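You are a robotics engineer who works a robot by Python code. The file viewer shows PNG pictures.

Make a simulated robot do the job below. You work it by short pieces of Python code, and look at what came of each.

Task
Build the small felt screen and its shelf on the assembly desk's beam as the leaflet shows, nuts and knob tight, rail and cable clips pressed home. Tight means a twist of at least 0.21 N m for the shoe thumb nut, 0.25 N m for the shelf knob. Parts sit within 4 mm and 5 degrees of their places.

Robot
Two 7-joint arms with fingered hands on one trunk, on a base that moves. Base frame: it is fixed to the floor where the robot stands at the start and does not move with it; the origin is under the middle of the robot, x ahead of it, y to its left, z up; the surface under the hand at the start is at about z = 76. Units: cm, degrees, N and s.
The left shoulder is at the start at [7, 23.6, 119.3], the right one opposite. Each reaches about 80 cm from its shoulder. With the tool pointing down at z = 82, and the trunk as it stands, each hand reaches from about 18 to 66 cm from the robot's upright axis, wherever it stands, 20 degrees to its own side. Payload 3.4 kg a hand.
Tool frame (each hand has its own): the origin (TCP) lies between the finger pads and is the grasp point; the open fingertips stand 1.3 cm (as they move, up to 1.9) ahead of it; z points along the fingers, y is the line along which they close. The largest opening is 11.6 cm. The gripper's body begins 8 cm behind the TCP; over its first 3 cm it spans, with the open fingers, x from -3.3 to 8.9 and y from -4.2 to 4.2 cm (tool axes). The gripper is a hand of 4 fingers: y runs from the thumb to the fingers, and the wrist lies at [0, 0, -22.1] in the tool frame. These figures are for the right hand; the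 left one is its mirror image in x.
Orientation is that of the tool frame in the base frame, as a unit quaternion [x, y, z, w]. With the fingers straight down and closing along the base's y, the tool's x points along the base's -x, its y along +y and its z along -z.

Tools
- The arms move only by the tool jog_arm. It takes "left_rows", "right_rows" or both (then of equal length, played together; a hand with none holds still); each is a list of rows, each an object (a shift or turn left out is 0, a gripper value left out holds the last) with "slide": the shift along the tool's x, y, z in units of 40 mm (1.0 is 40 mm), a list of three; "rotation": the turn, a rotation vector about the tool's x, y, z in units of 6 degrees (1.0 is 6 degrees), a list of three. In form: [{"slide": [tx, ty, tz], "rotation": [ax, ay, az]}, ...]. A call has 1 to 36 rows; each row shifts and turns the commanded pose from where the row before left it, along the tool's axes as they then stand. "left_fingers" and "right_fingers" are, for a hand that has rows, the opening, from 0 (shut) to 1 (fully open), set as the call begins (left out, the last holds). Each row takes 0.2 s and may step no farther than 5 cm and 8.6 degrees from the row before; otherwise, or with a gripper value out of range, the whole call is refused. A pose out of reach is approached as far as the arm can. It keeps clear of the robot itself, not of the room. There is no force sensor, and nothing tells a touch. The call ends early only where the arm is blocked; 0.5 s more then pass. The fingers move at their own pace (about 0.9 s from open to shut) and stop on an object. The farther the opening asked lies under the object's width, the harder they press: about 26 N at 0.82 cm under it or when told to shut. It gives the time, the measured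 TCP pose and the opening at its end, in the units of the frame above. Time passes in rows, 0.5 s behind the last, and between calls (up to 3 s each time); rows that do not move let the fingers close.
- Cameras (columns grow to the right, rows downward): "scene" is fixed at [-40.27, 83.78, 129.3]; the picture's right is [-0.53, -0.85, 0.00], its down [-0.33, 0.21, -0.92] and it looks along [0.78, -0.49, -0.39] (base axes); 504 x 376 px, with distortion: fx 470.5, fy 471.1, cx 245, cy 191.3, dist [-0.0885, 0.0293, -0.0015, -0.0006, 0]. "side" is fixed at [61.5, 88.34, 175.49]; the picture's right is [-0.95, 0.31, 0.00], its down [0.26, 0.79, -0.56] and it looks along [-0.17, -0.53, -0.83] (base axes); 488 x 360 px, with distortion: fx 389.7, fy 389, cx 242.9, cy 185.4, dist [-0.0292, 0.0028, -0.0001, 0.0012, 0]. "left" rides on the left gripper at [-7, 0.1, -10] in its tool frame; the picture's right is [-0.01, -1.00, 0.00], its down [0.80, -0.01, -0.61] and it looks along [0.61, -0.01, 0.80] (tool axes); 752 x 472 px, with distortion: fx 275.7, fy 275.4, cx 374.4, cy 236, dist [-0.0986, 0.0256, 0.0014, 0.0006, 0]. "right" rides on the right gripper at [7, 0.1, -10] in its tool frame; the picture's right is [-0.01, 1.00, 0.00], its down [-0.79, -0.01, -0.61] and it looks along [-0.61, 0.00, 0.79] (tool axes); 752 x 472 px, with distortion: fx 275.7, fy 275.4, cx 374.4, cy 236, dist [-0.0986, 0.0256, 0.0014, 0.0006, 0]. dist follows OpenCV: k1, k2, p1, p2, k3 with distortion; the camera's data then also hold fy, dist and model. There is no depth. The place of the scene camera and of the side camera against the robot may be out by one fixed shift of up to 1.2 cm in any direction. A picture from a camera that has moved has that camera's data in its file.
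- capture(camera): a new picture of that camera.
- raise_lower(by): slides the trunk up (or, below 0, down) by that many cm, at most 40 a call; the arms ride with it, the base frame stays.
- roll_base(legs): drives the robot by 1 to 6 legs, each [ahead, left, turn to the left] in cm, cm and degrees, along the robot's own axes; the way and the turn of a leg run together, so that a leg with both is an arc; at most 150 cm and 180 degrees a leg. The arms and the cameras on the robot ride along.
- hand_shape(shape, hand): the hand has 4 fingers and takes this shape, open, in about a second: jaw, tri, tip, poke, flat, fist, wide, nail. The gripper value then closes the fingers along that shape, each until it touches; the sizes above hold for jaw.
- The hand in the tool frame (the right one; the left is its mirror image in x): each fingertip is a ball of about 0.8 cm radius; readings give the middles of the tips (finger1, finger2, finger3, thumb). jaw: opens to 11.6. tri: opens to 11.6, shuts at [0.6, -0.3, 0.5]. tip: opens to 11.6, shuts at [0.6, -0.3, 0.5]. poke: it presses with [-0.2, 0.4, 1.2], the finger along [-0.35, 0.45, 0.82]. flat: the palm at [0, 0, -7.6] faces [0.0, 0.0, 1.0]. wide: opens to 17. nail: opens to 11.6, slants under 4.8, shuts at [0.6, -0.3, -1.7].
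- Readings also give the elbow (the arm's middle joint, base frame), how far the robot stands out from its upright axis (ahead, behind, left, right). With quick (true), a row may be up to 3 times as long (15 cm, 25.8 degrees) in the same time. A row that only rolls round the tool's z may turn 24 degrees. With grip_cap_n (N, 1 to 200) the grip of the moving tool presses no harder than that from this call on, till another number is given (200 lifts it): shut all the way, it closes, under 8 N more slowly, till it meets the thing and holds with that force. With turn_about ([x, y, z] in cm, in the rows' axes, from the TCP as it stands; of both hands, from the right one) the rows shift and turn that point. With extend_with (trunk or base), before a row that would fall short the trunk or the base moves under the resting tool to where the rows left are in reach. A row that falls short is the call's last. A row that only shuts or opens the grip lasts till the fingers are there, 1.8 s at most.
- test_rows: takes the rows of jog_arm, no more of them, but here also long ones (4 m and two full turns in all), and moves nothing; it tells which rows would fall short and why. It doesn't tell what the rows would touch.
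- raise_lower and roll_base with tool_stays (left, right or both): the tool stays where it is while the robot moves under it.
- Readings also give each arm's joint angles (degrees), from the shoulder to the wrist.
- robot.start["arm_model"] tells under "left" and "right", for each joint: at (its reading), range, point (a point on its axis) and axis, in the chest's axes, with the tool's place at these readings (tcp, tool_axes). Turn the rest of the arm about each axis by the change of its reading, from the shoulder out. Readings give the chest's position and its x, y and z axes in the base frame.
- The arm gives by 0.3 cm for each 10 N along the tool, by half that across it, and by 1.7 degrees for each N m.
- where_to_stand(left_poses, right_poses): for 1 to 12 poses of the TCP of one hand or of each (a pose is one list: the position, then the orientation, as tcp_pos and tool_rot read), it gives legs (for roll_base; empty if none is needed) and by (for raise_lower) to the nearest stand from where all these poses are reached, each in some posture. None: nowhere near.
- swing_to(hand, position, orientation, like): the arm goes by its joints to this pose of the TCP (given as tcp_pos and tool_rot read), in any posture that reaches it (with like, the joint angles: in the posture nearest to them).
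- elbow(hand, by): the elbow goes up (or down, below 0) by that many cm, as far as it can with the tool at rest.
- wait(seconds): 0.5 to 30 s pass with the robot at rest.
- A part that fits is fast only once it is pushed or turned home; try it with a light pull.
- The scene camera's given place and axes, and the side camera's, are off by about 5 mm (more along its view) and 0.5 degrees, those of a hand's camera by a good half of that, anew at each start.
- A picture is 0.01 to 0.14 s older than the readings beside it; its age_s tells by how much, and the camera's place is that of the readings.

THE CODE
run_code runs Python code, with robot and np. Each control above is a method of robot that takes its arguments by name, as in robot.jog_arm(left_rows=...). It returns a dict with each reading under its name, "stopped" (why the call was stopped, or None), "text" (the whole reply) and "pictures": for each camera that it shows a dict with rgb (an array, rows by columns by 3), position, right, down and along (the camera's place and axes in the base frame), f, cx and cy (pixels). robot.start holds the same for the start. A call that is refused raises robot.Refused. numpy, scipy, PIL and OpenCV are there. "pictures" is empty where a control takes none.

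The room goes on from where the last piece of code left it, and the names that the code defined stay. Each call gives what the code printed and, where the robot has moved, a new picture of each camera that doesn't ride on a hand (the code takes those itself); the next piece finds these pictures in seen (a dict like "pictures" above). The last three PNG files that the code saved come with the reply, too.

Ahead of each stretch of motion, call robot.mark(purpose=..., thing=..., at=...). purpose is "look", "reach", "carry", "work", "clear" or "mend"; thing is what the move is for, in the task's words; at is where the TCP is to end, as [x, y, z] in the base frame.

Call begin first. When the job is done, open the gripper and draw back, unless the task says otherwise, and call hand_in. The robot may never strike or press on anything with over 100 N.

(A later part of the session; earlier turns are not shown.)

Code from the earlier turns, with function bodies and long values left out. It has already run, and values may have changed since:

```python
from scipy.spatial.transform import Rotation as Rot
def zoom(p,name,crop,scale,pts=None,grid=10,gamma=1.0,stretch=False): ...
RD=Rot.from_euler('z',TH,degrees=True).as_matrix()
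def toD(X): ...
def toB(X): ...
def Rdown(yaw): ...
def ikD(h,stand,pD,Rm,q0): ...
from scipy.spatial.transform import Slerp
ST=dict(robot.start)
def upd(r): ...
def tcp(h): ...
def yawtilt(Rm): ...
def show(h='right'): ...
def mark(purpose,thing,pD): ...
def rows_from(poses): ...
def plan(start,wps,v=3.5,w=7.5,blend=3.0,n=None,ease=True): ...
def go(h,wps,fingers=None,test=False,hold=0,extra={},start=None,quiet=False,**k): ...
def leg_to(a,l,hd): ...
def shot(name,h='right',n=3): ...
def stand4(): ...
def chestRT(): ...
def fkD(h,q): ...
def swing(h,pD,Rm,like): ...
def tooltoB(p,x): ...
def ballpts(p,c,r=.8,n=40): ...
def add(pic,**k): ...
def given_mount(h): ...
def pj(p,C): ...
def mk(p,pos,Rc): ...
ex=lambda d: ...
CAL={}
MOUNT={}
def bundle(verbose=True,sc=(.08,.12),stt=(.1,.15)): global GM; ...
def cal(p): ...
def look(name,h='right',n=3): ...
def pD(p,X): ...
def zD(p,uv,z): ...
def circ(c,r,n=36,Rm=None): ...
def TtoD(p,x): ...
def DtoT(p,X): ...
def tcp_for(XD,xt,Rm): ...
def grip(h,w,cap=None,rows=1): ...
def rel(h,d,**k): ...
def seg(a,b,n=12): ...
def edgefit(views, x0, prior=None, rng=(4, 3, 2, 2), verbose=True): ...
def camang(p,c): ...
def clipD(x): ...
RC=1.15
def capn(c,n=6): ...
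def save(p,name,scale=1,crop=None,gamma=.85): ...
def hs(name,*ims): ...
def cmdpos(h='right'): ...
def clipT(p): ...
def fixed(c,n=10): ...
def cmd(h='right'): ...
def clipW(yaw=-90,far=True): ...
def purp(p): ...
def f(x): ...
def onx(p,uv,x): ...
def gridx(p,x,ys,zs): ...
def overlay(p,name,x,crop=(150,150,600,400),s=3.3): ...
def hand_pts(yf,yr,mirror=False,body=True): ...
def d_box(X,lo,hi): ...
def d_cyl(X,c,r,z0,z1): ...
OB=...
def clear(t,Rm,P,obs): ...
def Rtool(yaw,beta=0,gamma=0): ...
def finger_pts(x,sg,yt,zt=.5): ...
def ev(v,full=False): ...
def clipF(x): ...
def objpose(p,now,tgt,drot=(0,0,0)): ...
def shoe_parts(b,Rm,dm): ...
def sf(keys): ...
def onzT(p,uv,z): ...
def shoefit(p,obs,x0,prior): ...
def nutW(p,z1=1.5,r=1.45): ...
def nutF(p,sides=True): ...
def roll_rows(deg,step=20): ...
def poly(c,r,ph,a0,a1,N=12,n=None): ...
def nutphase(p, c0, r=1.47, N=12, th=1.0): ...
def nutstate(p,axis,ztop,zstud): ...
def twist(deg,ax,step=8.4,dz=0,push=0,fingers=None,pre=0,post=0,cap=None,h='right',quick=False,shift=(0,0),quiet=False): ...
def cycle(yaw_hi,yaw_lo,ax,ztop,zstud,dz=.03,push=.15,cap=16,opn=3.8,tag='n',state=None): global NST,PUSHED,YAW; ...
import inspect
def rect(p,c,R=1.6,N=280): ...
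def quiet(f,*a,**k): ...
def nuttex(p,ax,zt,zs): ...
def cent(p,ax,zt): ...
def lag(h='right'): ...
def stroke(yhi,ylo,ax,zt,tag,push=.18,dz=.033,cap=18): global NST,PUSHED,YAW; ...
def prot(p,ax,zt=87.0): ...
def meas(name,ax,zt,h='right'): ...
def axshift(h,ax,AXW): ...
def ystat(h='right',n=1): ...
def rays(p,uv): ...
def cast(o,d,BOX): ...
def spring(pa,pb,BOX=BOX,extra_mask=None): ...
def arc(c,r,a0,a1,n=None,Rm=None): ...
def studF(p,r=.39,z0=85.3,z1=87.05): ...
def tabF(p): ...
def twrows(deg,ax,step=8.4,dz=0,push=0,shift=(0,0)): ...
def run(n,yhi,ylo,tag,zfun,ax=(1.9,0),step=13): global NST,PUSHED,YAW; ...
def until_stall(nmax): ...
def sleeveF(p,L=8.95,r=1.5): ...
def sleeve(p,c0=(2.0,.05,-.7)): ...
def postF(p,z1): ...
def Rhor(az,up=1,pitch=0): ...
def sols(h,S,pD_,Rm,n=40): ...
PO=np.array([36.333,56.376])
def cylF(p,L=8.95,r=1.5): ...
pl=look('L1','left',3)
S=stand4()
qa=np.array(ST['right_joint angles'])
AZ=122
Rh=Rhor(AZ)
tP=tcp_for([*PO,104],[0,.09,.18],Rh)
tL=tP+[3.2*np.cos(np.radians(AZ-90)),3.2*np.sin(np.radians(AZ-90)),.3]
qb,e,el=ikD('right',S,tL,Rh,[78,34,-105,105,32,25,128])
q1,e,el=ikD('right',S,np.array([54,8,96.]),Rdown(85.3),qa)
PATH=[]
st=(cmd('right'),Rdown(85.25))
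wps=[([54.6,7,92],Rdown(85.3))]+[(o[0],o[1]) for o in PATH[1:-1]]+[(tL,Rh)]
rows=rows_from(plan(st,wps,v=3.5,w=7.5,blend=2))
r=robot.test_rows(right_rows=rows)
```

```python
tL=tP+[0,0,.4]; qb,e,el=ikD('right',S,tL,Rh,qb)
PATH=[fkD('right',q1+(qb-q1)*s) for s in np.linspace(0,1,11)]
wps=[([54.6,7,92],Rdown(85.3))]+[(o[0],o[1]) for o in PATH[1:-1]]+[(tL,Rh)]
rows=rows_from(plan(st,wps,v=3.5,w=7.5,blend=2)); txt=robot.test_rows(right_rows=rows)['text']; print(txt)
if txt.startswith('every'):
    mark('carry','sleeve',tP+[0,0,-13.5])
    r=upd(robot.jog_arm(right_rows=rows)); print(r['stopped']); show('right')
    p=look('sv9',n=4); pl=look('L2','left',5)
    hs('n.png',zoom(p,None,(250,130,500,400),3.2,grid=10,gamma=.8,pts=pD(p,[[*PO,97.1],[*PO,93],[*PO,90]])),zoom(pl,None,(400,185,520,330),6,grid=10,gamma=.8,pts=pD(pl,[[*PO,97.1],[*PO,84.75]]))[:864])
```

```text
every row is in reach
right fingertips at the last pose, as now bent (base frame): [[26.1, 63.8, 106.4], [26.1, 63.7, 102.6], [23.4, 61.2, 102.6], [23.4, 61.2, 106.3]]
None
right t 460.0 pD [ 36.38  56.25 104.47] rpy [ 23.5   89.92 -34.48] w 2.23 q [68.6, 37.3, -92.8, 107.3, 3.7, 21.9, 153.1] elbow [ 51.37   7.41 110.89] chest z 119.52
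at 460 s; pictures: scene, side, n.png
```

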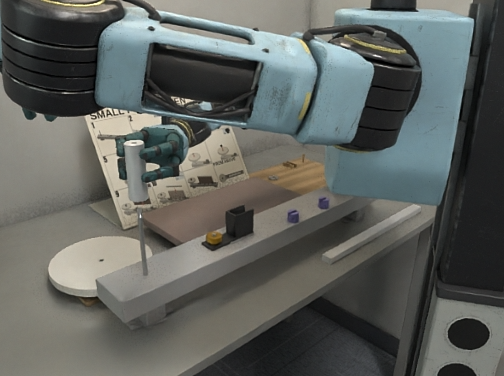

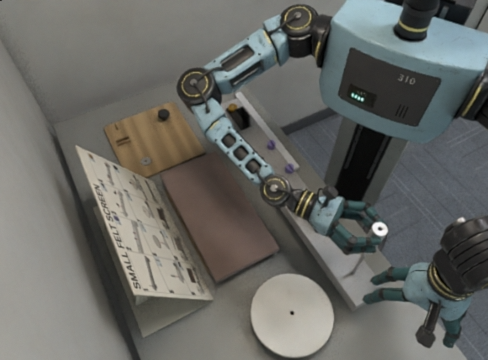

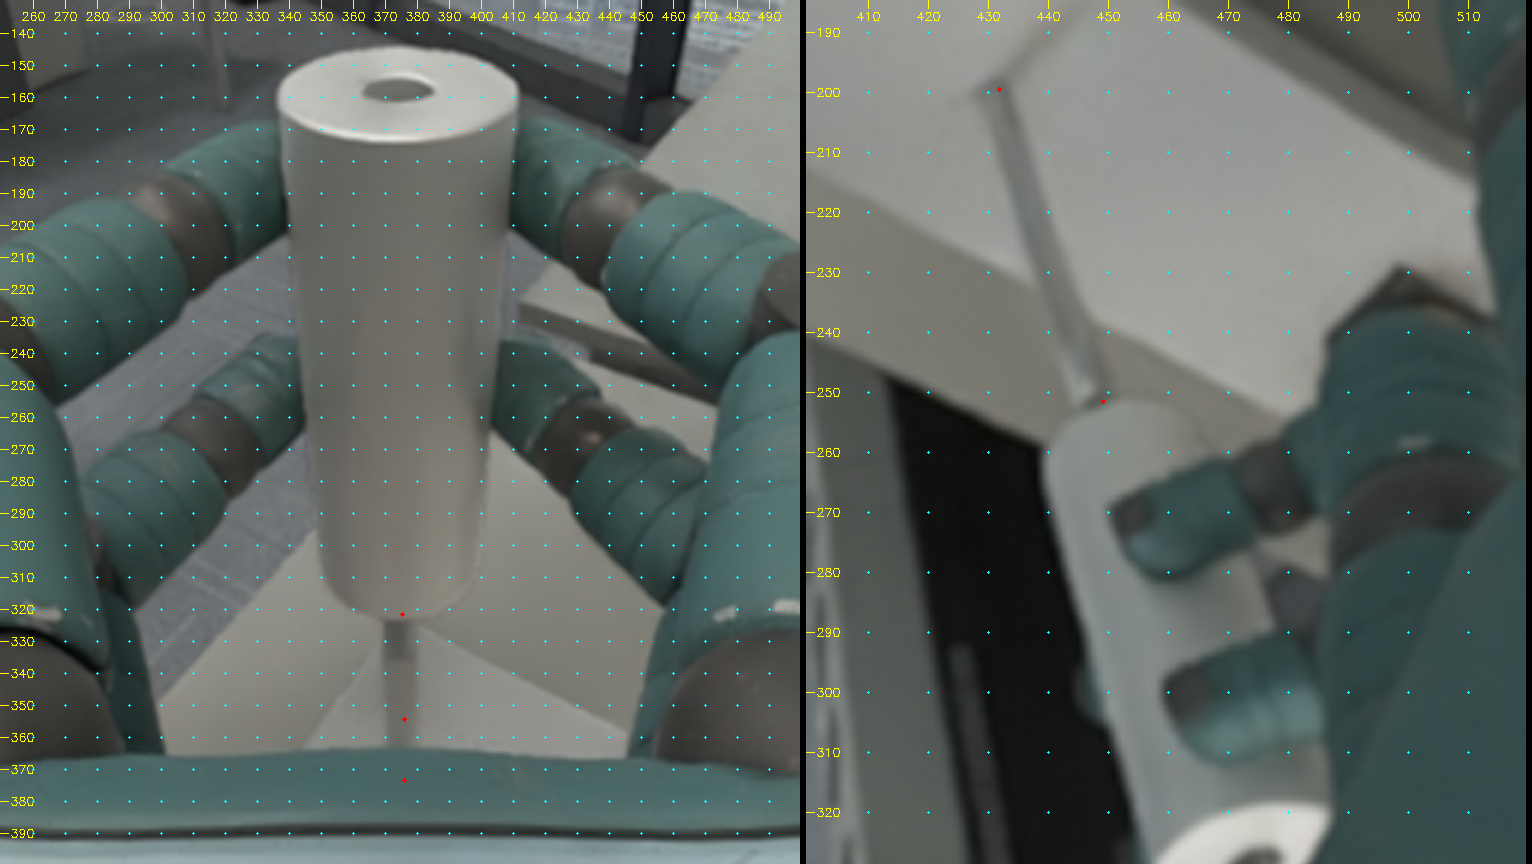

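```python
def sil(p,a,b,r,n=20):
    a=np.array(a,float); b=np.array(b,float); u=(b-a)/np.linalg.norm(b-a); o=toD(np.array(p['position'])); w=o-a; w-=u*(w@u); d=np.linalg.norm(w); w/=d; v=np.cross(u,w); s=np.arccos(r/d)
    return [np.linspace(a,b,n)+r*(np.cos(s)*w+k*np.sin(s)*v) for k in(1,-1)]
def vsl(p,L=8.95,top=True,z0=.3,z1=8.7):
    def f(x):
        lo=np.array(x[:3]); Rm=ex([x[3],x[4],0]); u=Rm[:,2]; an=camang(p,lo)
        out=sil(p,lo+z0*u,lo+z1*u,1.5,30)+[arc(lo,1.5,an-70,an+70,20,Rm=Rm)]
        if top: out+=[arc(lo+L*u,1.5,0,350,36,Rm=Rm),arc(lo+L*u,.455,0,340,14,Rm=Rm)]
        return out
    return f
def lat(p,X):
    d=(np.array(X[:2])-toD(np.array(p['position']))[:2]); d/=np.linalg.norm(d); return np.array([d[1],-d[0]])
def align(p,pl,zlo=98.8,zp=(92.5,96.5)):
    xr=edgefit([(p,vsl(p))],[*PO,zlo,0,0],prior=[1,1,1,5,5],rng=(4,3,2,1.5))
    n=lat(p,PO); pr=edgefit([(p,lambda x:sil(p,[*(PO+n*x[0]),zp[0]],[*(PO+n*x[0]),zp[1]],x[1]))],[0,.39],rng=(3,2,1.5))
    print('right: post lateral',pr[0],'sleeve-post (lateral, along)',(xr[:2]-PO)@n-pr[0],(xr[:2]-PO)@[-n[1],n[0]],'n',n)
    n2=lat(pl,PO); pq=edgefit([(pl,lambda x:sil(pl,[*(PO+n2*x[0]),85.5],[*(PO+n2*x[1]),96],x[2],40))],[-.2,-.2,.39],rng=(4,3,2,1.5))
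    sq=edgefit([(pl,lambda x:[sil(pl,[*(PO+n2*x[0]),zlo+.3],[*(PO+n2*x[1]),zlo+8.5],1.5,40)[k] for k in (0,1)]+[arc([*(PO+n2*x[1]),zlo+8.95+x[2]],1.5,0,350,36),arc([*(PO+n2*x[1]),zlo+8.95+x[2]],.455,0,340,12)])],[pq[1],pq[1],0],rng=(4,3,2,1.5))
    print('left: n',n2,'post at base/top',pq[:2],'sleeve bottom/top',sq[:2]); return xr,n,pr,n2,pq,sq
xr,n,pr,n2,pq,sq=align(p,pl)
sc=fixed('scene'); n3=lat(sc,PO)
a=edgefit([(sc,lambda x:sil(sc,[*(PO+n3*x[0]),85.5],[*(PO+n3*x[1]),96.5],x[2],40))],[0,0,.39],rng=(3,2,1.5)); b=edgefit([(sc,lambda x:sil(sc,[*(PO+n3*x[0]),99],[*(PO+n3*x[1]),107.5],x[2],40))],[a[1],a[1],1.5],rng=(3,2,1.5)); print('scene n',n3,a,b)
f=lambda x:[sil(pl,[*(PO+n2*x[0]),99.1],[*(PO+n2*x[1]),107.3],1.5,40)[k] for k in (0,1)]+[arc([*(PO+n2*x[1]),107.75+x[2]],1.5,0,350,36)]
hs('n.png',zoom(pl,None,(410,185,510,360),5,grid=0,gamma=.8,pts=pD(pl,np.vstack(f(sq)+sil(pl,[*(PO+n2*pq[0]),85.5],[*(PO+n2*pq[1]),96],pq[2],20)))),zoom(p,None,(310,135,440,370),3.73,grid=0,gamma=.8,pts=pD(p,np.vstack(vsl(p)(xr))))[:875])
```

```text
fit [36.223, 56.444, 98.912, 0.191, 0.645] sd [0.009, 0.01, 0.009, 0.091, 0.074] med px 0.24
fit [-0.067, 0.358] sd [0.005, 0.005] med px 0.1
right: post lateral -0.0667725872074325 sleeve-post (lateral, along) 0.010135646733371736 0.11641448657218506 n [0.85 0.53]
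fit [-0.229, -0.247, -0.0] sd [0.016, 0.018, 0.008] med px 0.27
fit [0.038, -0.043, -0.035] sd [0.012, 0.009, 0.009] med px 0.11
left: n [-0.8  0.6] post at base/top [-0.23 -0.25] sleeve bottom/top [ 0.04 -0.04]
fit [0.002, -0.05, 0.378] sd [0.016, 0.023, 0.009] med px 0.12
fit [0.023, 0.092, 1.477] sd [0.018, 0.016, 0.009] med px 0.13
scene n [-0.48 -0.88] [ 0.   -0.05  0.38] [0.02 0.09 1.48]
at 460 s; pictures: n.png
```

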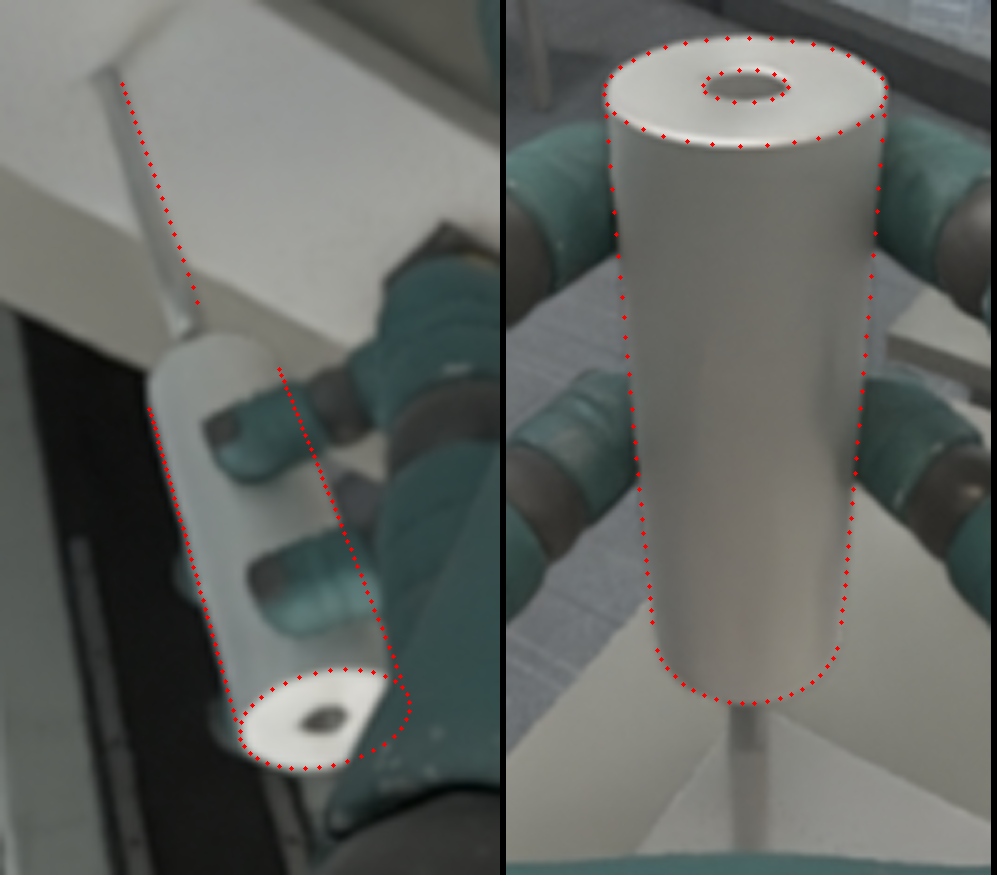

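```python
pq=edgefit([(pl,lambda x:sil(pl,[*(PO+n2*x[0]),85.5],[*(PO+n2*x[1]),96],x[2],40))],[.15,.15,.39],prior=[1,1,.03],rng=(2,2,1.5))
A=np.array([n,n2,n3]); b_=np.array([0.01,sq[0]-pq[1],b[0]-a[1]]); off=np.linalg.lstsq(A,b_,rcond=None)[0]; print('sleeve-post',off,'res',A@off-b_)
print(cmd('right'),p['tool'][0],np.degrees(Rot.from_matrix(p['tool'][1]@Rh.T).as_rotvec()))
print(robot.test_rows(right_rows=[{'slide':[-1.0,0,0]}]*3+[{'slide':[-.55,0,0]}])['text'])
```

```text
fit [0.173, 0.12, 0.386] sd [0.016, 0.018, 0.008] med px 0.23
sleeve-post [ 0.05 -0.09] res [-0.02 -0.01 -0.02]
[ 36.3   56.27 104.51] [ 36.3   56.26 104.61] [-0.03 -0.16 -0.  ]
every row is in reach
right fingertips at the last pose, as now bent (base frame): [[26.0, 63.8, 92.2], [26.1, 63.7, 88.4], [23.4, 61.2, 88.4], [23.4, 61.2, 92.1]]
at 460 s; pictures: scene, side
```

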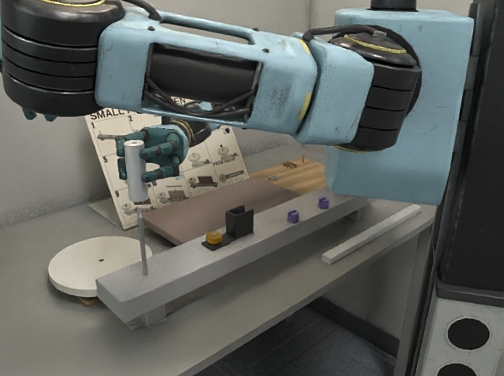

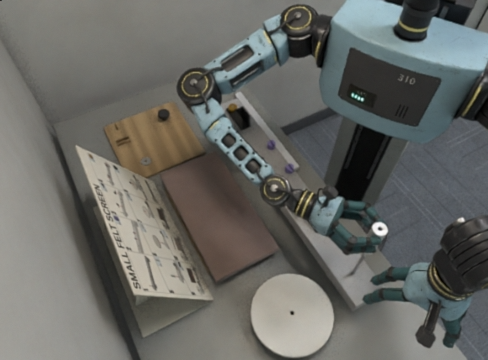

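```python
c=cmd('right'); R0=p['tool'][1]; Q=ex([-.15,-.5,0]); lo=xr[:3]; t0=p['tool'][0]
d=lo+Q@(t0-lo)-t0+np.r_[-off,0]; R1=RD@Q@RD.T@R0; print(d)
go('right',[(c+d+[0,0,-1.0],R1),(c+d+[0,0,-2.7],R1)],start=(c,R0),v=.6,blend=.3); 
t=tcp('right')[0]; print('defl',t-cmd('right'))
p1=look('sv10',n=3); x1=edgefit([(p1,vsl(p1))],[*PO,96.3,0,0],prior=[1,1,1,5,5],rng=(6,4,2,1.5)); print(DtoT(p1,x1[:3]),DtoT(p,lo))
zoom(p1,'n.png',(250,130,500,400),3.2,grid=0,gamma=.8);
```

```text
[-0.1  0.1  0. ]
right t 462.0 pD [ 36.22  56.42 101.74] rpy [ 12.23  89.59 -45.82] w 2.23 q [65.2, 36.0, -93.2, 104.4, 3.1, 23.2, 150.1] elbow [ 50.99   8.28 109.46] chest z 119.52
defl [ 0.01  0.08 -0.07]
fit [36.039, 56.572, 96.076, -0.097, 0.419] sd [0.009, 0.011, 0.009, 0.096, 0.074] med px 0.18
[-5.7   0.02  0.21] [-5.7   0.02  0.21]
at 462 s; pictures: scene, side, n.png
```

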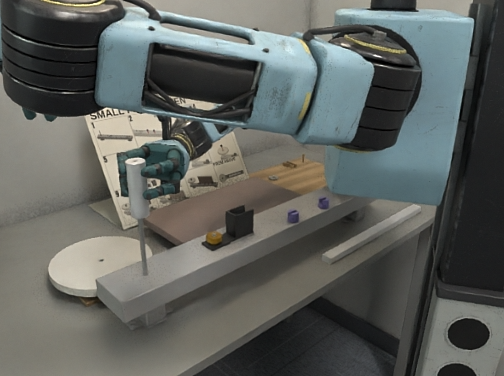

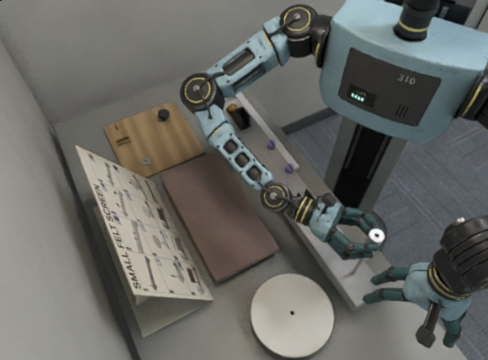

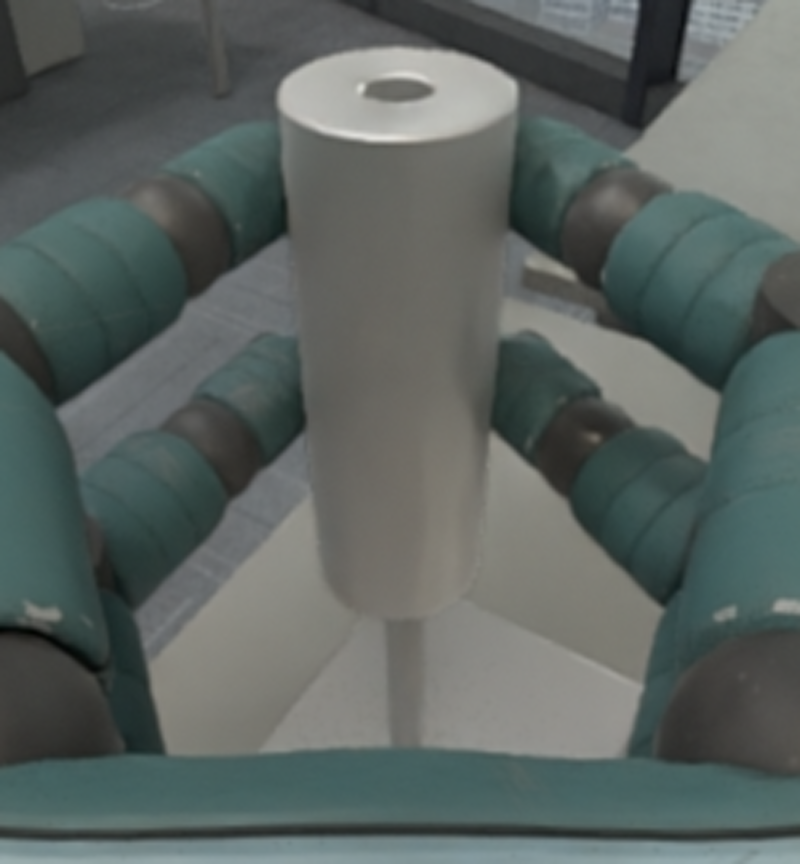

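```python
c=cmd('right'); R1=p1['tool'][1]; R1=Rot.from_matrix(np.array([R1,RD@Q@RD.T@R0])).mean().as_matrix()
go('right',[(c+[0,0,-7],R1)],start=(c,R1),v=1.3); t=tcp('right')[0]; c2=cmd('right'); print('defl',t-c2)
if t[2]-c2[2]<.3:
    go('right',[(np.r_[c2[:2],90.35],R1)],start=(c2,R1),v=1.0); t=tcp('right')[0]; print('defl',t-cmd('right'))
p2=look('sv11',n=3); x2=edgefit([(p2,vsl(p2))],np.r_[TtoD(p2,[-5.7,0,.21])[0],0,0],prior=[1,1,1,5,5],rng=(6,4,2,1.5)); print(DtoT(p2,x2[:3]))
pl=look('L3','left',3)
hs('n.png',zoom(p2,None,(250,130,500,400),3.2,grid=0,gamma=.8),zoom(pl,None,(390,170,510,314),6,grid=0,gamma=.8))
```

```text
right t 464.1 pD [36.2  56.39 94.64] rpy [ 23.5   89.43 -34.48] w 2.23 q [56.3, 32.0, -93.1, 94.2, 2.1, 29.2, 142.3] elbow [ 49.18   9.1  105.87] chest z 119.52
defl [-0.03  0.03 -0.18]
right t 465.9 pD [36.13 56.22 90.71] rpy [60.32 89.6   2.45] w 2.23 q [51.5, 28.6, -92.9, 86.1, 1.8, 34.0, 138.1] elbow [ 48.07   9.79 103.73] chest z 119.49
defl [-0.09 -0.17  0.39]
fit [36.025, 56.606, 85.021, 0.497, 0.394] sd [0.007, 0.009, 0.008, 0.092, 0.066] med px 0.14
[-5.67  0.05  0.28]
at 466 s; pictures: scene, side, n.png
```

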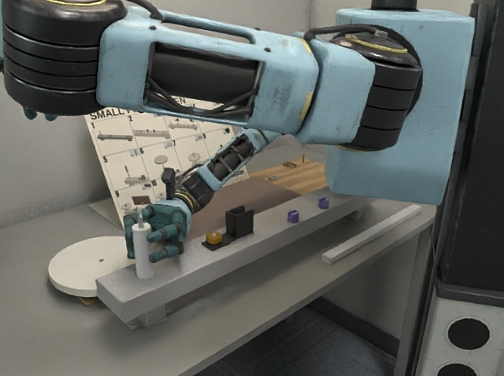

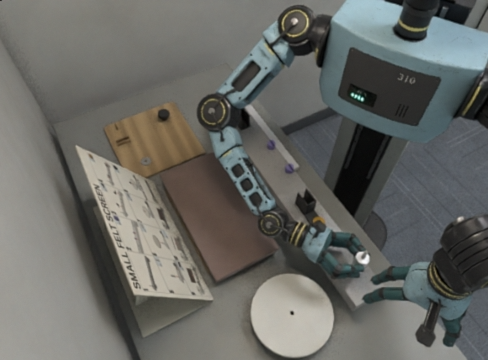

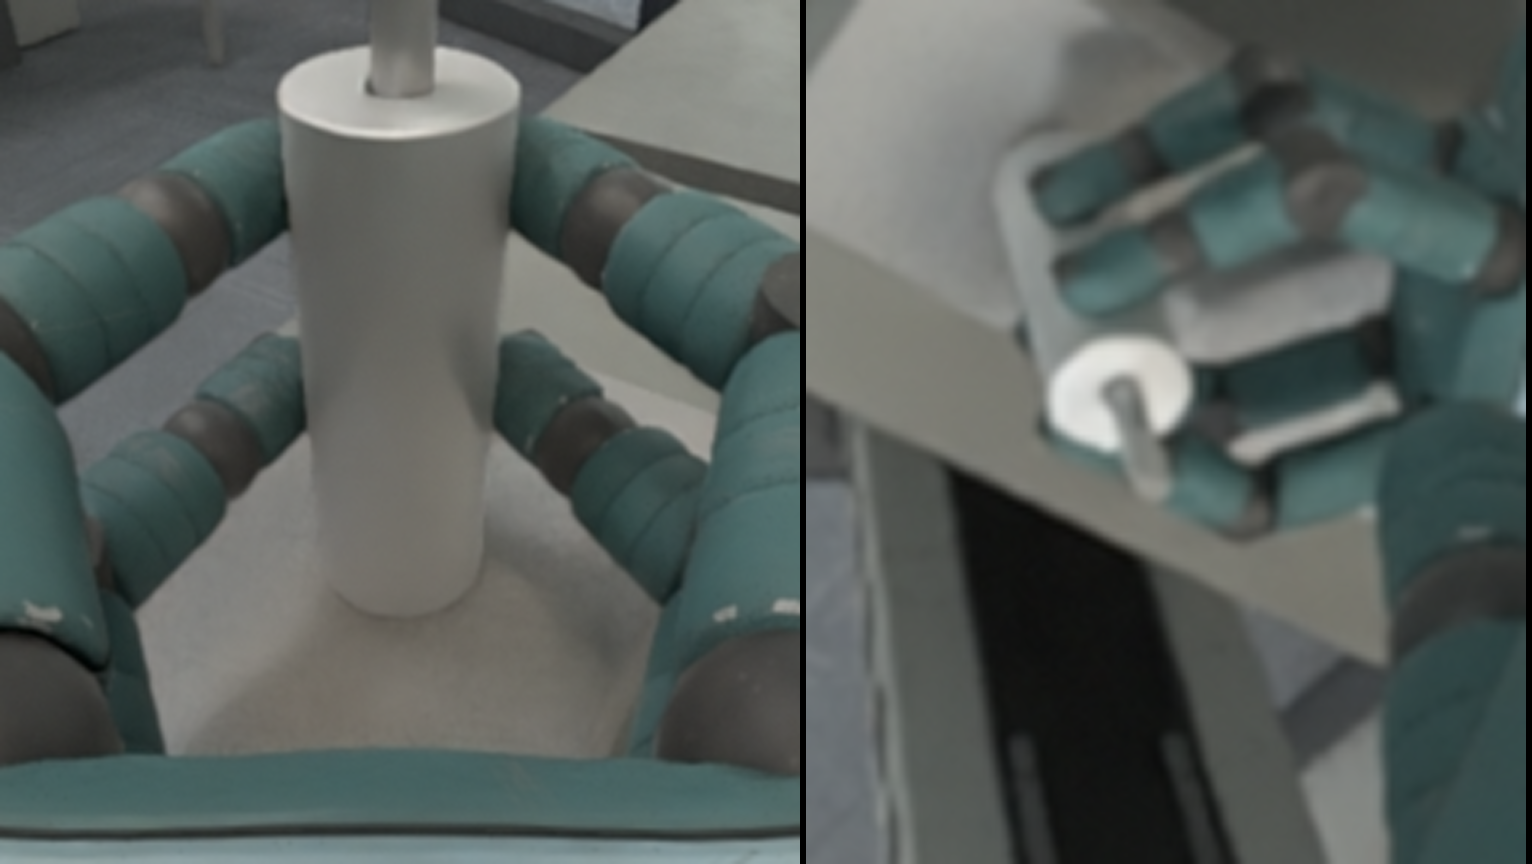

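```python
mark('clear','sleeve',[40.5,49.6,92])
grip('right',5.5,cap=200,rows=2)
p3=look('sv12',n=3); x3=edgefit([(p3,vsl(p3))],x2,prior=[1,1,1,5,5],rng=(6,4,2,1.5))
print(list(OB.keys()))
sc=fixed('scene')
hs('n.png',zoom(p3,None,(250,60,500,400),2.5,grid=0,gamma=.8),zoom(sc,None,(35,200,165,330),6.54,grid=0,gamma=.55)[:850])
for k,q in CAL.items():
    if q.get('hand') in('left','right'):
        uv=pD(q,[[53.3,56.45,78]])[0]; o=toD(np.array(q['position']))
        if 0<uv[0]<752 and 0<uv[1]<365 and (toB([53.3,56.45,78])-q['position'])@q['along']>0 and np.linalg.norm(o-[53.3,56.45,78])<45 and k[0]!='m': print(k,np.round(uv),np.round(o))
```

```text
t 467.2 width 5.45 [[1.82, 3.6, 0.56], [-1.9, 3.49, 0.49], [-1.89, -3.57, 0.5], [1.92, -3.49, 0.35]]
fit [36.07, 56.725, 84.93, 0.505, 0.412] sd [0.007, 0.009, 0.008, 0.088, 0.068] med px 0.13
['tray', 'sleeve', 'ribs', 'nutB', 'nutA', 'knob']
sL1 [112.  67.] [ 40.  38. 104.]
sL2 [58. 73.] [40. 38. 99.]
sv5 [274.  99.] [ 40.  50. 117.]
at 467 s; pictures: scene, side, n.png
```

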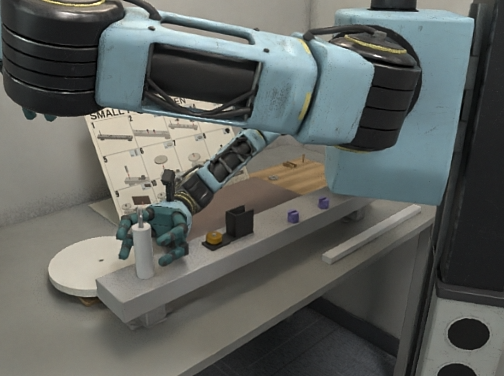

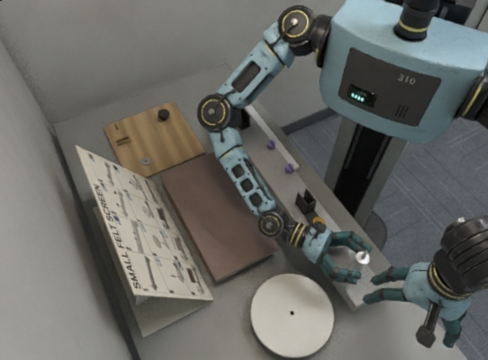

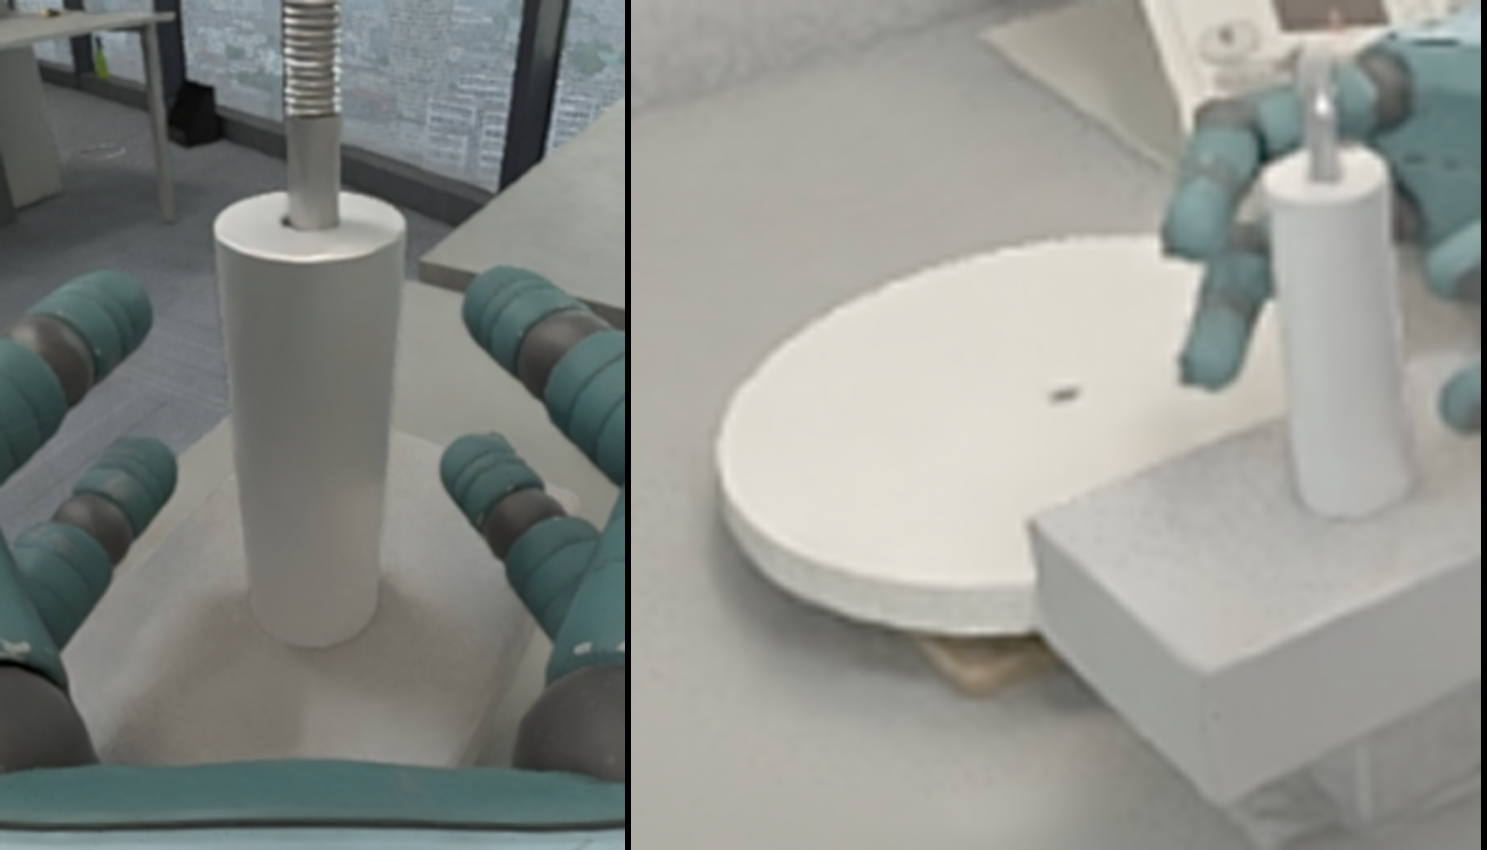

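```python
def discF(p,th=None,skip=()):
    def f(x): # top centre, r, thickness
        c=np.array(x[:3]); an=camang(p,c); o=toD(np.array(p['position'])); d=np.hypot(*(o-c)[:2]); out=[arc(c,x[3],0,355,72),arc(c,x[5],0,330,12)]
        if d>12: out.append(arc(c-[0,0,x[4]],x[3],an-40,an+40,24))
        return out
    return f
sc=fixed('scene'); sd=fixed('side')
V=[CAL['L1'],CAL['sv5'],CAL['sL1'],CAL['sL2'],CAL['md']]
for q in V: xd=edgefit([(q,discF(q))],[53.3,56.45,80,10,1.8,.5],prior=[1,1,.02,.3,.3,.1],rng=(6,4,2,2))
xd=edgefit([(q,discF(q)) for q in V[1:]],[53.3,56.45,80,10,1.8,.5],prior=[1,1,.5,.3,.3,.1],rng=(6,4,2,2))
print('support corner',zD(sc,[87.4,306.3],76.2))
q=CAL['sL2']; q2=CAL['md']
hs('n.png',zoom(q,None,(0,0,260,200),3.5,grid=20,gamma=.6,pts=pD(q,np.vstack(discF(q)(xd)))),zoom(q2,None,(280,230,480,380),4.67,grid=20,gamma=.55,pts=pD(q2,np.vstack(discF(q2)(xd))))[:700])
```

```text
fit [53.226, 56.544, 80.0, 9.942, 0.167, 0.393] sd [0.009, 0.013, 0.02, 0.009, 0.102, 0.018] med px 0.12
fit [53.185, 56.345, 80.0, 9.903, 0.223, 0.408] sd [0.011, 0.008, 0.02, 0.008, 0.154, 0.015] med px 0.12
fit [53.131, 56.236, 80.0, 9.865, 1.524, 0.439] sd [0.015, 0.017, 0.02, 0.012, 0.028, 0.009] med px 0.02
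fit [53.01, 56.085, 79.999, 9.837, 1.524, 0.446] sd [0.016, 0.02, 0.02, 0.014, 0.02, 0.008] med px 0.02
fit [53.024, 56.224, 79.999, 9.85, 1.531, 0.41] sd [0.028, 0.027, 0.02, 0.02, 0.024, 0.019] med px 0.12
fit [53.249, 56.391, 79.782, 9.959, 1.537, 0.433] sd [0.009, 0.009, 0.014, 0.007, 0.019, 0.008] med px 0.13
support corner [45.93 63.42 76.2 ]
at 467 s; pictures: n.png
```

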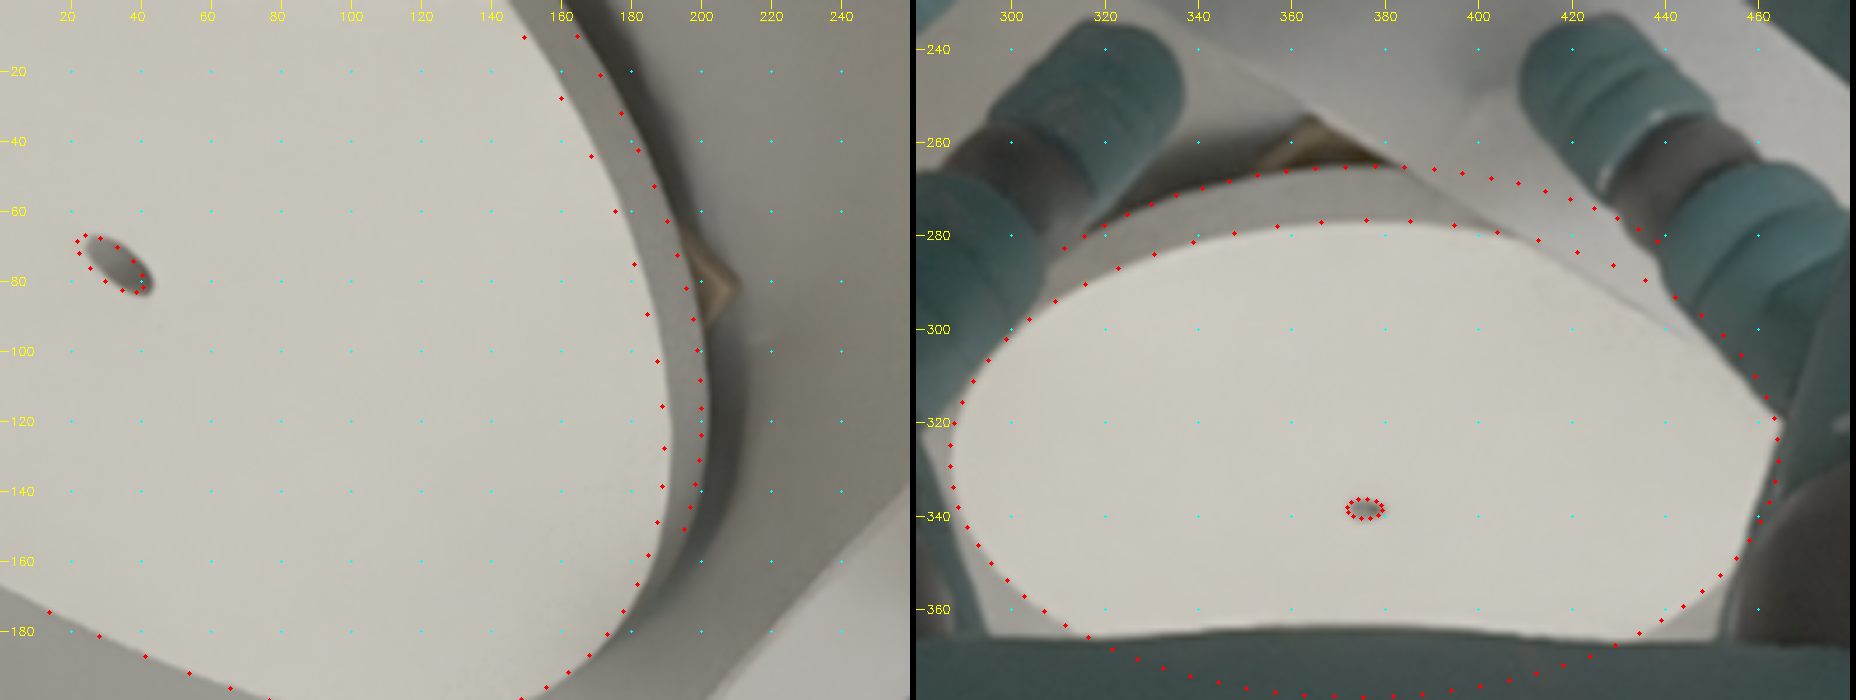

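```python
import re
def tipsat(h,rows):
    t=robot.test_rows(**{h+'_rows':rows})['text']; m=re.search(h+r' fingertips at the last pose.*?: (\[\[.*?\]\])',t); return np.array(eval(m.group(1))).mean(0) if m else t
print(tipsat('right',[{'slide':[20,0,0]}]))
```

```text
[ 24.    62.67 170.3 ]
at 467 s; pictures: scene, side
```

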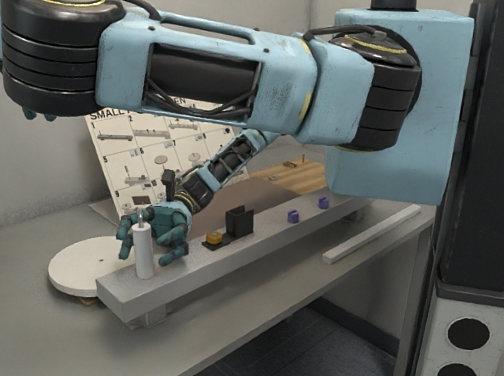

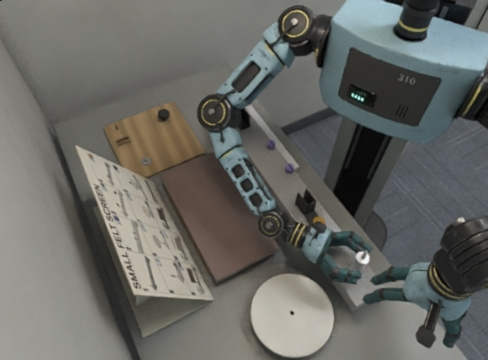

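```python
def tipsat(h,rows):
    r=robot.test_rows(**{h+'_rows':rows}); k=[k for k in r if 'fingertips' in k][0]; return np.array(r[k]).mean(0)
def cmdR(h):
    o=tipsat(h,[{}]); A=np.array([tipsat(h,[{'slide':list(map(float,e*45))}])-o for e in np.eye(3)[:2]]).T/180
    U,_,Vt=np.linalg.svd(np.c_[A,np.cross(A[:,0],A[:,1])]); return U@Vt
def cpose(h): return cmd(h),cmdR(h)
def nrows(st,w,**k): return len(plan(st,w,**k))-1
def go2(wl,wr,sl=None,sr=None,fl=None,fr=None,test=False,extra={},n=None,hold=0,quiet=False,**k):
    sl=sl or cpose('left'); sr=sr or cpose('right'); n=n or max(nrows(sl,wl,**k),nrows(sr,wr,**k))
    L=rows_from(plan(sl,wl,n=n,**k))+[{}]*hold; R_=rows_from(plan(sr,wr,n=n,**k))+[{}]*hold
    if test: t=robot.test_rows(left_rows=L[:36],right_rows=R_[:36])['text']; print(len(L),t); return t
    for i in range(0,len(L),36):
        a=dict(left_rows=L[i:i+36],right_rows=R_[i:i+36],**extra)
        if fl is not None: a['left_fingers']=float(fl/11.6)
        if fr is not None: a['right_fingers']=float(fr/11.6)
        r=upd(robot.jog_arm(**a))
        if r.get('stopped'): print('STOPPED',r['stopped']); break
    if not quiet: show('left'); show('right')
    return r
sl=cpose('left'); sr=cpose('right'); print(sl[0],yawtilt(sl[1]),sr[0],np.degrees(Rot.from_matrix(sr[1]@Rh.T).as_rotvec()))
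DC=np.array([53.25,56.42]); AXS=122; U_=np.array([np.cos(np.radians(AXS)),np.sin(np.radians(AXS))]); RS=Rdown(AXS)
RC=np.sqrt(10.8**2-3.55**2)+1.9; print(RC)
preL=np.r_[DC+U_*(RC+.6),83.5]; preR=np.r_[DC-U_*(RC+.6),83.5]
S=stand4(); qa=np.array(ST['right_joint angles']); back=sr[0]+np.r_[-U_*5,2.0]
q1,e,_=ikD('right',S,back,Rh,qa); qb,e,el=ikD('right',S,preR+[0,0,4],RS,[63,17,-84,73,-114,80,54]); print(qb,e)
PATH=[fkD('right',q1+(qb-q1)*s) for s in np.linspace(0,1,11)]
for o in PATH: print(np.round(o[0],1),'z',toD(o[1][:,2]),'x',toD(o[1][:,0]),'wrist',np.round(o[2][5]),'elbow',np.round(o[2][3]))
```

```text
Traceback (most recent call last):
  File "code150", line 20, in <module>
    sl=cpose('left'); sr=cpose('right'); print(sl[0],yawtilt(sl[1]),sr[0],np.degrees(Rot.from_matrix(sr[1]@Rh.T).as_rotvec()))
  File "code150", line 6, in cpose
    def cpose(h): return cmd(h),cmdR(h)
                                ~~~~^^^
  File "code150", line 4, in cmdR
    o=tipsat(h,[{}]); A=np.array([tipsat(h,[{'slide':list(map(float,e*45))}])-o for e in np.eye(3)[:2]]).T/180
                                  ~~~~~~^^^^^^^^^^^^^^^^^^^^^^^^^^^^^^^^^^^^^
  File "code150", line 2, in tipsat
    r=robot.test_rows(**{h+'_rows':rows}); k=[k for k in r if 'fingertips' in k][0]; return np.array(r[k]).mean(0)
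Refused: 45.0 is not a number from -37.5 to 37.5
at 467 s; pictures: scene, side
```

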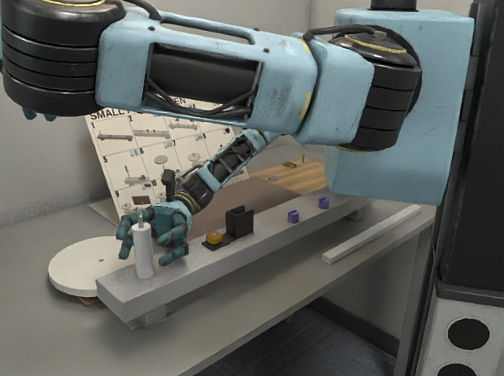

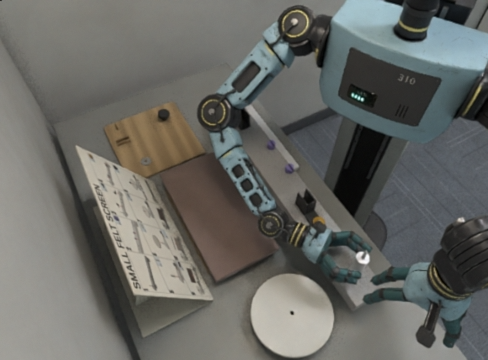

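```python
def cmdR(h):
    o=tipsat(h,[{}]); A=np.array([tipsat(h,[{'slide':list(map(float,e*25))}])-o for e in np.eye(3)[:2]]).T/100
    U,_,Vt=np.linalg.svd(np.c_[A,np.cross(A[:,0],A[:,1])]); return U@Vt
sl=cpose('left'); sr=cpose('right'); print(sl[0],yawtilt(sl[1]),sr[0],np.degrees(Rot.from_matrix(sr[1]@Rh.T).as_rotvec()))
DC=np.array([53.25,56.42]); AXS=122; U_=np.array([np.cos(np.radians(AXS)),np.sin(np.radians(AXS))]); RS=Rdown(AXS)
RC=np.sqrt(10.8**2-3.55**2)+1.9; print(RC)
preL=np.r_[DC+U_*(RC+.6),83.5]; preR=np.r_[DC-U_*(RC+.6),83.5]
S=stand4(); qa=np.array(ST['right_joint angles']); back=sr[0]+np.r_[-U_*5,2.0]
q1,e,_=ikD('right',S,back,Rh,qa); qb,e,el=ikD('right',S,preR+[0,0,4],RS,[63,17,-84,73,-114,80,54]); print(qb,e)
PATH=[fkD('right',q1+(qb-q1)*s) for s in np.linspace(0,1,11)]
for o in PATH: print(np.round(o[0],1),'z',toD(o[1][:,2]),'x',toD(o[1][:,0]),'wrist',np.round(o[2][5]),'elbow',np.round(o[2][3]))
```

```text
[ 43.96  71.32 112.08] [-0.    0.11 30.04] [36.23 56.36 90.32] [-0.08 -0.38  0.02]
12.099877450244195
[  71.97   16.92  -78.88   64.81 -107.86   87.81   44.29] 0.00035400295905873273
[39.  52.6 92.2] z [-0.53  0.85 -0.  ] x [0. 0. 1.] wrist [51. 34. 92.] elbow [ 49.   7. 105.]
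[38.2 52.6 92.5] z [-0.63  0.77 -0.05] x [-0.3  -0.18  0.94] wrist [52. 35. 94.] elbow [ 49.   8. 106.]
[37.8 52.3 92. ] z [-0.71  0.69 -0.14] x [-0.52 -0.38  0.76] wrist [53. 37. 95.] elbow [ 50.   9. 106.]
[38.  51.8 90.9] z [-0.75  0.61 -0.26] x [-0.64 -0.57  0.52] wrist [55. 38. 97.] elbow [ 50.  10. 107.]
[39.  51.2 89.4] z [-0.75  0.52 -0.4 ] x [-0.64 -0.73  0.25] wrist [56. 40. 98.] elbow [ 50.  11. 107.]
[40.9 50.6 87.9] z [-0.71  0.44 -0.55] x [-0.53 -0.85  0.01] wrist [ 57.  41. 100.] elbow [ 50.  12. 108.]
[43.6 49.9 86.5] z [-0.63  0.35 -0.69] x [-0.33 -0.93 -0.17] wrist [ 58.  42. 102.] elbow [ 50.  13. 109.]
[47.1 49.1 85.6] z [-0.51  0.27 -0.82] x [-0.09 -0.96 -0.25] wrist [ 58.  43. 104.] elbow [ 51.  14. 109.]
[51.2 48.3 85.3] z [-0.36  0.18 -0.92] x [ 0.15 -0.96 -0.25] wrist [ 59.  44. 106.] elbow [ 51.  15. 110.]
[55.6 47.4 85.9] z [-0.18  0.09 -0.98] x [ 0.37 -0.92 -0.15] wrist [ 60.  45. 108.] elbow [ 51.  16. 111.]
[60.1 46.3 87.3] z [-0. -0. -1.] x [ 0.53 -0.85  0.  ] wrist [ 60.  46. 109.] elbow [ 50.  17. 112.]
at 467 s; pictures: scene, side
```

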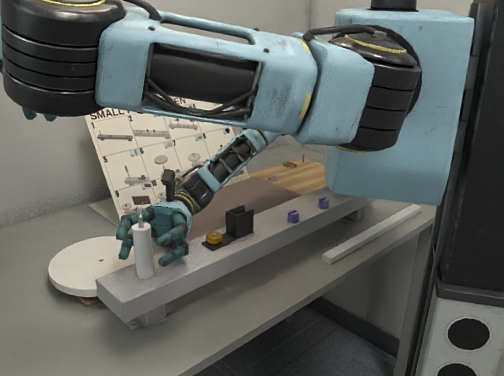

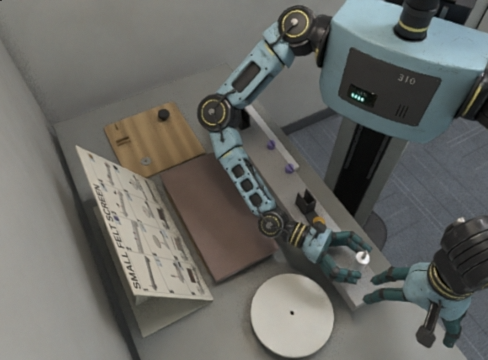

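```python
def d_leaf(X):
    u=np.array([82.6-68.2,0,102.5-76.2]); Ln=np.linalg.norm(u); u/=Ln; nn=np.array([-u[2],0,u[0]]); Y=X-[68.2,0,76.2]
    return d_box(np.stack([Y@u,Y[...,1],Y@nn],-1),[0,2,-1],[Ln,43.8,0])
OB.update(beam=lambda X:d_box(X,[32,-10.4,76],[40.7,63.3,84.95]),postS=lambda X:np.minimum(d_cyl(X,PO,1.5,84,93.95),d_cyl(X,PO,.4,84,97.15)),
  shoeL=lambda X:np.minimum(d_box(X,[34.85,32.9,84],[37.75,37.5,90.2]),d_cyl(X,[36.3,41.5],1.5,84,87.3)),shoeR=lambda X:np.minimum(d_box(X,[34.85,-1.7,84],[37.75,2.9,90.2]),d_cyl(X,[36.3,-5.7],1.5,84,87.3)),
  disc=lambda X:d_cyl(X,DC,10,78.2,79.8),supp=lambda X:d_box(X,[46.1,49.3,76],[60.4,63.6,78.2]),panel=lambda X:d_box(X,[46.9,2.6,76],[65.7,40.6,79.8]),leaf=d_leaf,table=lambda X:X[...,2]-76.25)
def pathclear(poses,P,obs,sub=3):
    best={}
    for i in range(len(poses)-1):
        sl_=Slerp([0,1],Rot.from_matrix(np.array([poses[i][1],poses[i+1][1]])))
        for f in np.linspace(0,1,sub+1)[1:]:
            for k,v in clear(poses[i][0]*(1-f)+poses[i+1][0]*f,sl_(f).as_matrix(),P,obs).items():
                if v<best.get(k,(1e9,))[0]: best[k]=(round(v,2),i)
    return best
pos=[back,[40.5,50.5,93.3],[42,49.3,94],[44,48.3,94.3],[46,47.5,94.2],[48.5,47,93.8],[51,46.5,93],[53.5,46.2,92],[56,46,90.7],[58.2,45.8,89.2],preR+[0,0,3.5]]
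wr=[(np.array(a,float),o[1]) for a,o in zip(pos,PATH)]; wr[0]=(back,sr[1]); wr[-1]=(preR+[0,0,3.5],RS); wr+=[(preR,RS)]
wl=[([45.5,68.5,97],Rdown(95)),(preL+[0,0,4],RS),(preL,RS)]
obs=['beam','postS','shoeL','disc','supp','panel','leaf','table']
print(pathclear(plan(sr,wr,v=3,w=7.8,blend=1.5),hand_pts(3.55,3.55),obs)); print(pathclear(plan(sl,wl,v=3,w=7.8),hand_pts(3.55,3.55,True),obs))
for h,pp,m in(('left',preL,True),('right',preR,False)): print(h,{k:round(v,2) for k,v in clear(np.r_[pp[:2],79.3],RS,hand_pts(3.55,3.55,m),obs).items()})
t=go2(wl,wr,sl,sr,v=3,w=7.8,blend=1.5,test=True)
```

```text
{'beam': (2.19, 0), 'postS': (1.15, 0), 'shoeL': (2.34, 0), 'disc': (2.3, 29), 'supp': (3.96, 29), 'panel': (2.36, 29), 'leaf': (6.32, 29), 'table': (5.65, 29)}
{'beam': (1.97, 15), 'postS': (6.61, 13), 'shoeL': (19.68, 15), 'disc': (2.3, 15), 'supp': (3.96, 15), 'panel': (22.55, 15), 'leaf': (29.5, 15), 'table': (5.65, 15)}
left {'beam': 1.2, 'postS': 6.67, 'shoeL': 19.7, 'disc': 0.57, 'supp': 0.9, 'panel': 21.64, 'leaf': 28.84, 'table': 1.45}
right {'beam': 12.64, 'postS': 19.13, 'shoeL': 15.8, 'disc': 0.57, 'supp': 0.9, 'panel': 0.46, 'leaf': 4.43, 'table': 1.45}
Traceback (most recent call last):
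  File "code153", line 21, in <module>
    t=go2(wl,wr,sl,sr,v=3,w=7.8,blend=1.5,test=True)
  File "code150", line 9, in go2
    sl=sl or cpose('left'); sr=sr or cpose('right'); n=n or max(nrows(sl,wl,**k),nrows(sr,wr,**k))
                                                                ~~~~~^^^^^^^^^^^
TypeError: nrows() got multiple values for argument 'w'
at 467 s; pictures: none, as the robot has not moved
```

```python
def nrows(st,wps,**k): return len(plan(st,wps,**k))-1
AXS=124; U_=np.array([np.cos(np.radians(AXS)),np.sin(np.radians(AXS))]); RS=Rdown(AXS)
preL=np.r_[DC+U_*(RC+.5),82.8]; preR=np.r_[DC-U_*(RC+.5),82.8]
wr[-2]=(preR+[0,0,4],RS); wr[-1]=(preR,RS); wl=[([45.5,68.5,97],Rdown(95)),(preL+[0,0,4],RS),(preL,RS)]
for h,pp,m in(('left',preL,True),('right',preR,False)): print(h,{k:round(v,2) for k,v in clear(np.r_[pp[:2],79.3],RS,hand_pts(3.55,3.55,m),obs).items()})
t=go2(wl,wr,sl,sr,v=3,w=7.8,blend=1.5,test=True)
if t.startswith('every'):
    mark('reach','shelf',np.r_[DC-U_*RC,79.3])
    go2(wl,wr,sl,sr,fl=5.5,fr=5.5,v=3,w=7.8,blend=1.5)
    pl=look('dL1','left',3); pr=look('dR1','right',3); print(ST['left_fingertips'],ST['right_fingertips'])
    xd=[53.25,56.42,79.8,10,1.55,.45]
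    for q,nm in((pl,'a.png'),(pr,'n.png')): zoom(q,nm,(150,60,600,400),2.4,grid=0,gamma=.8,pts=pD(q,np.vstack([circ([*DC,79.8],10,72),circ([*DC,79.8],.45,8)])))
```

```text
left {'beam': 1.04, 'postS': 6.25, 'shoeL': 19.23, 'disc': 0.47, 'supp': 1.07, 'panel': 21.24, 'leaf': 28.89, 'table': 1.45}
right {'beam': 13.01, 'postS': 19.36, 'shoeL': 16.18, 'disc': 0.47, 'supp': 1.07, 'panel': 0.69, 'leaf': 4.38, 'table': 1.45}
30 every row is in reach
left fingertips at the last pose, as now bent (base frame): [[26.6, 71.2, 82.3], [29.3, 68.5, 82.3], [38.6, 77.8, 82.3], [35.9, 80.5, 82.3]]
right fingertips at the last pose, as now bent (base frame): [[49.2, 52.7, 82.3], [46.6, 55.5, 82.3], [51.6, 60.4, 82.3], [54.2, 57.7, 82.4]]
left t 474.5 pD [46.33 66.76 82.83] rpy [  0.13  -0.32 124.1 ] w 5.44 q [76.7, 30.5, -96.0, 74.9, -98.3, 75.0, 50.2] elbow [ 17.25  72.02 113.33] chest z 119.46
right t 474.5 pD [60.35 45.82 82.79] rpy [  0.11   0.04 124.1 ] w 5.45 q [83.5, 15.2, -108.3, 62.2, -86.2, 69.3, 43.3] elbow [ 50.99  18.7  115.88] chest z 119.46
[[-1.85, 3.5, 0.56], [1.96, 3.5, 0.5], [1.87, -3.48, 0.47], [-1.96, -3.53, 0.39]] [[1.82, 3.6, 0.56], [-1.9, 3.49, 0.49], [-1.89, -3.57, 0.5], [1.92, -3.49, 0.35]]
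at 474 s; pictures: scene, side, a.png, n.png
```

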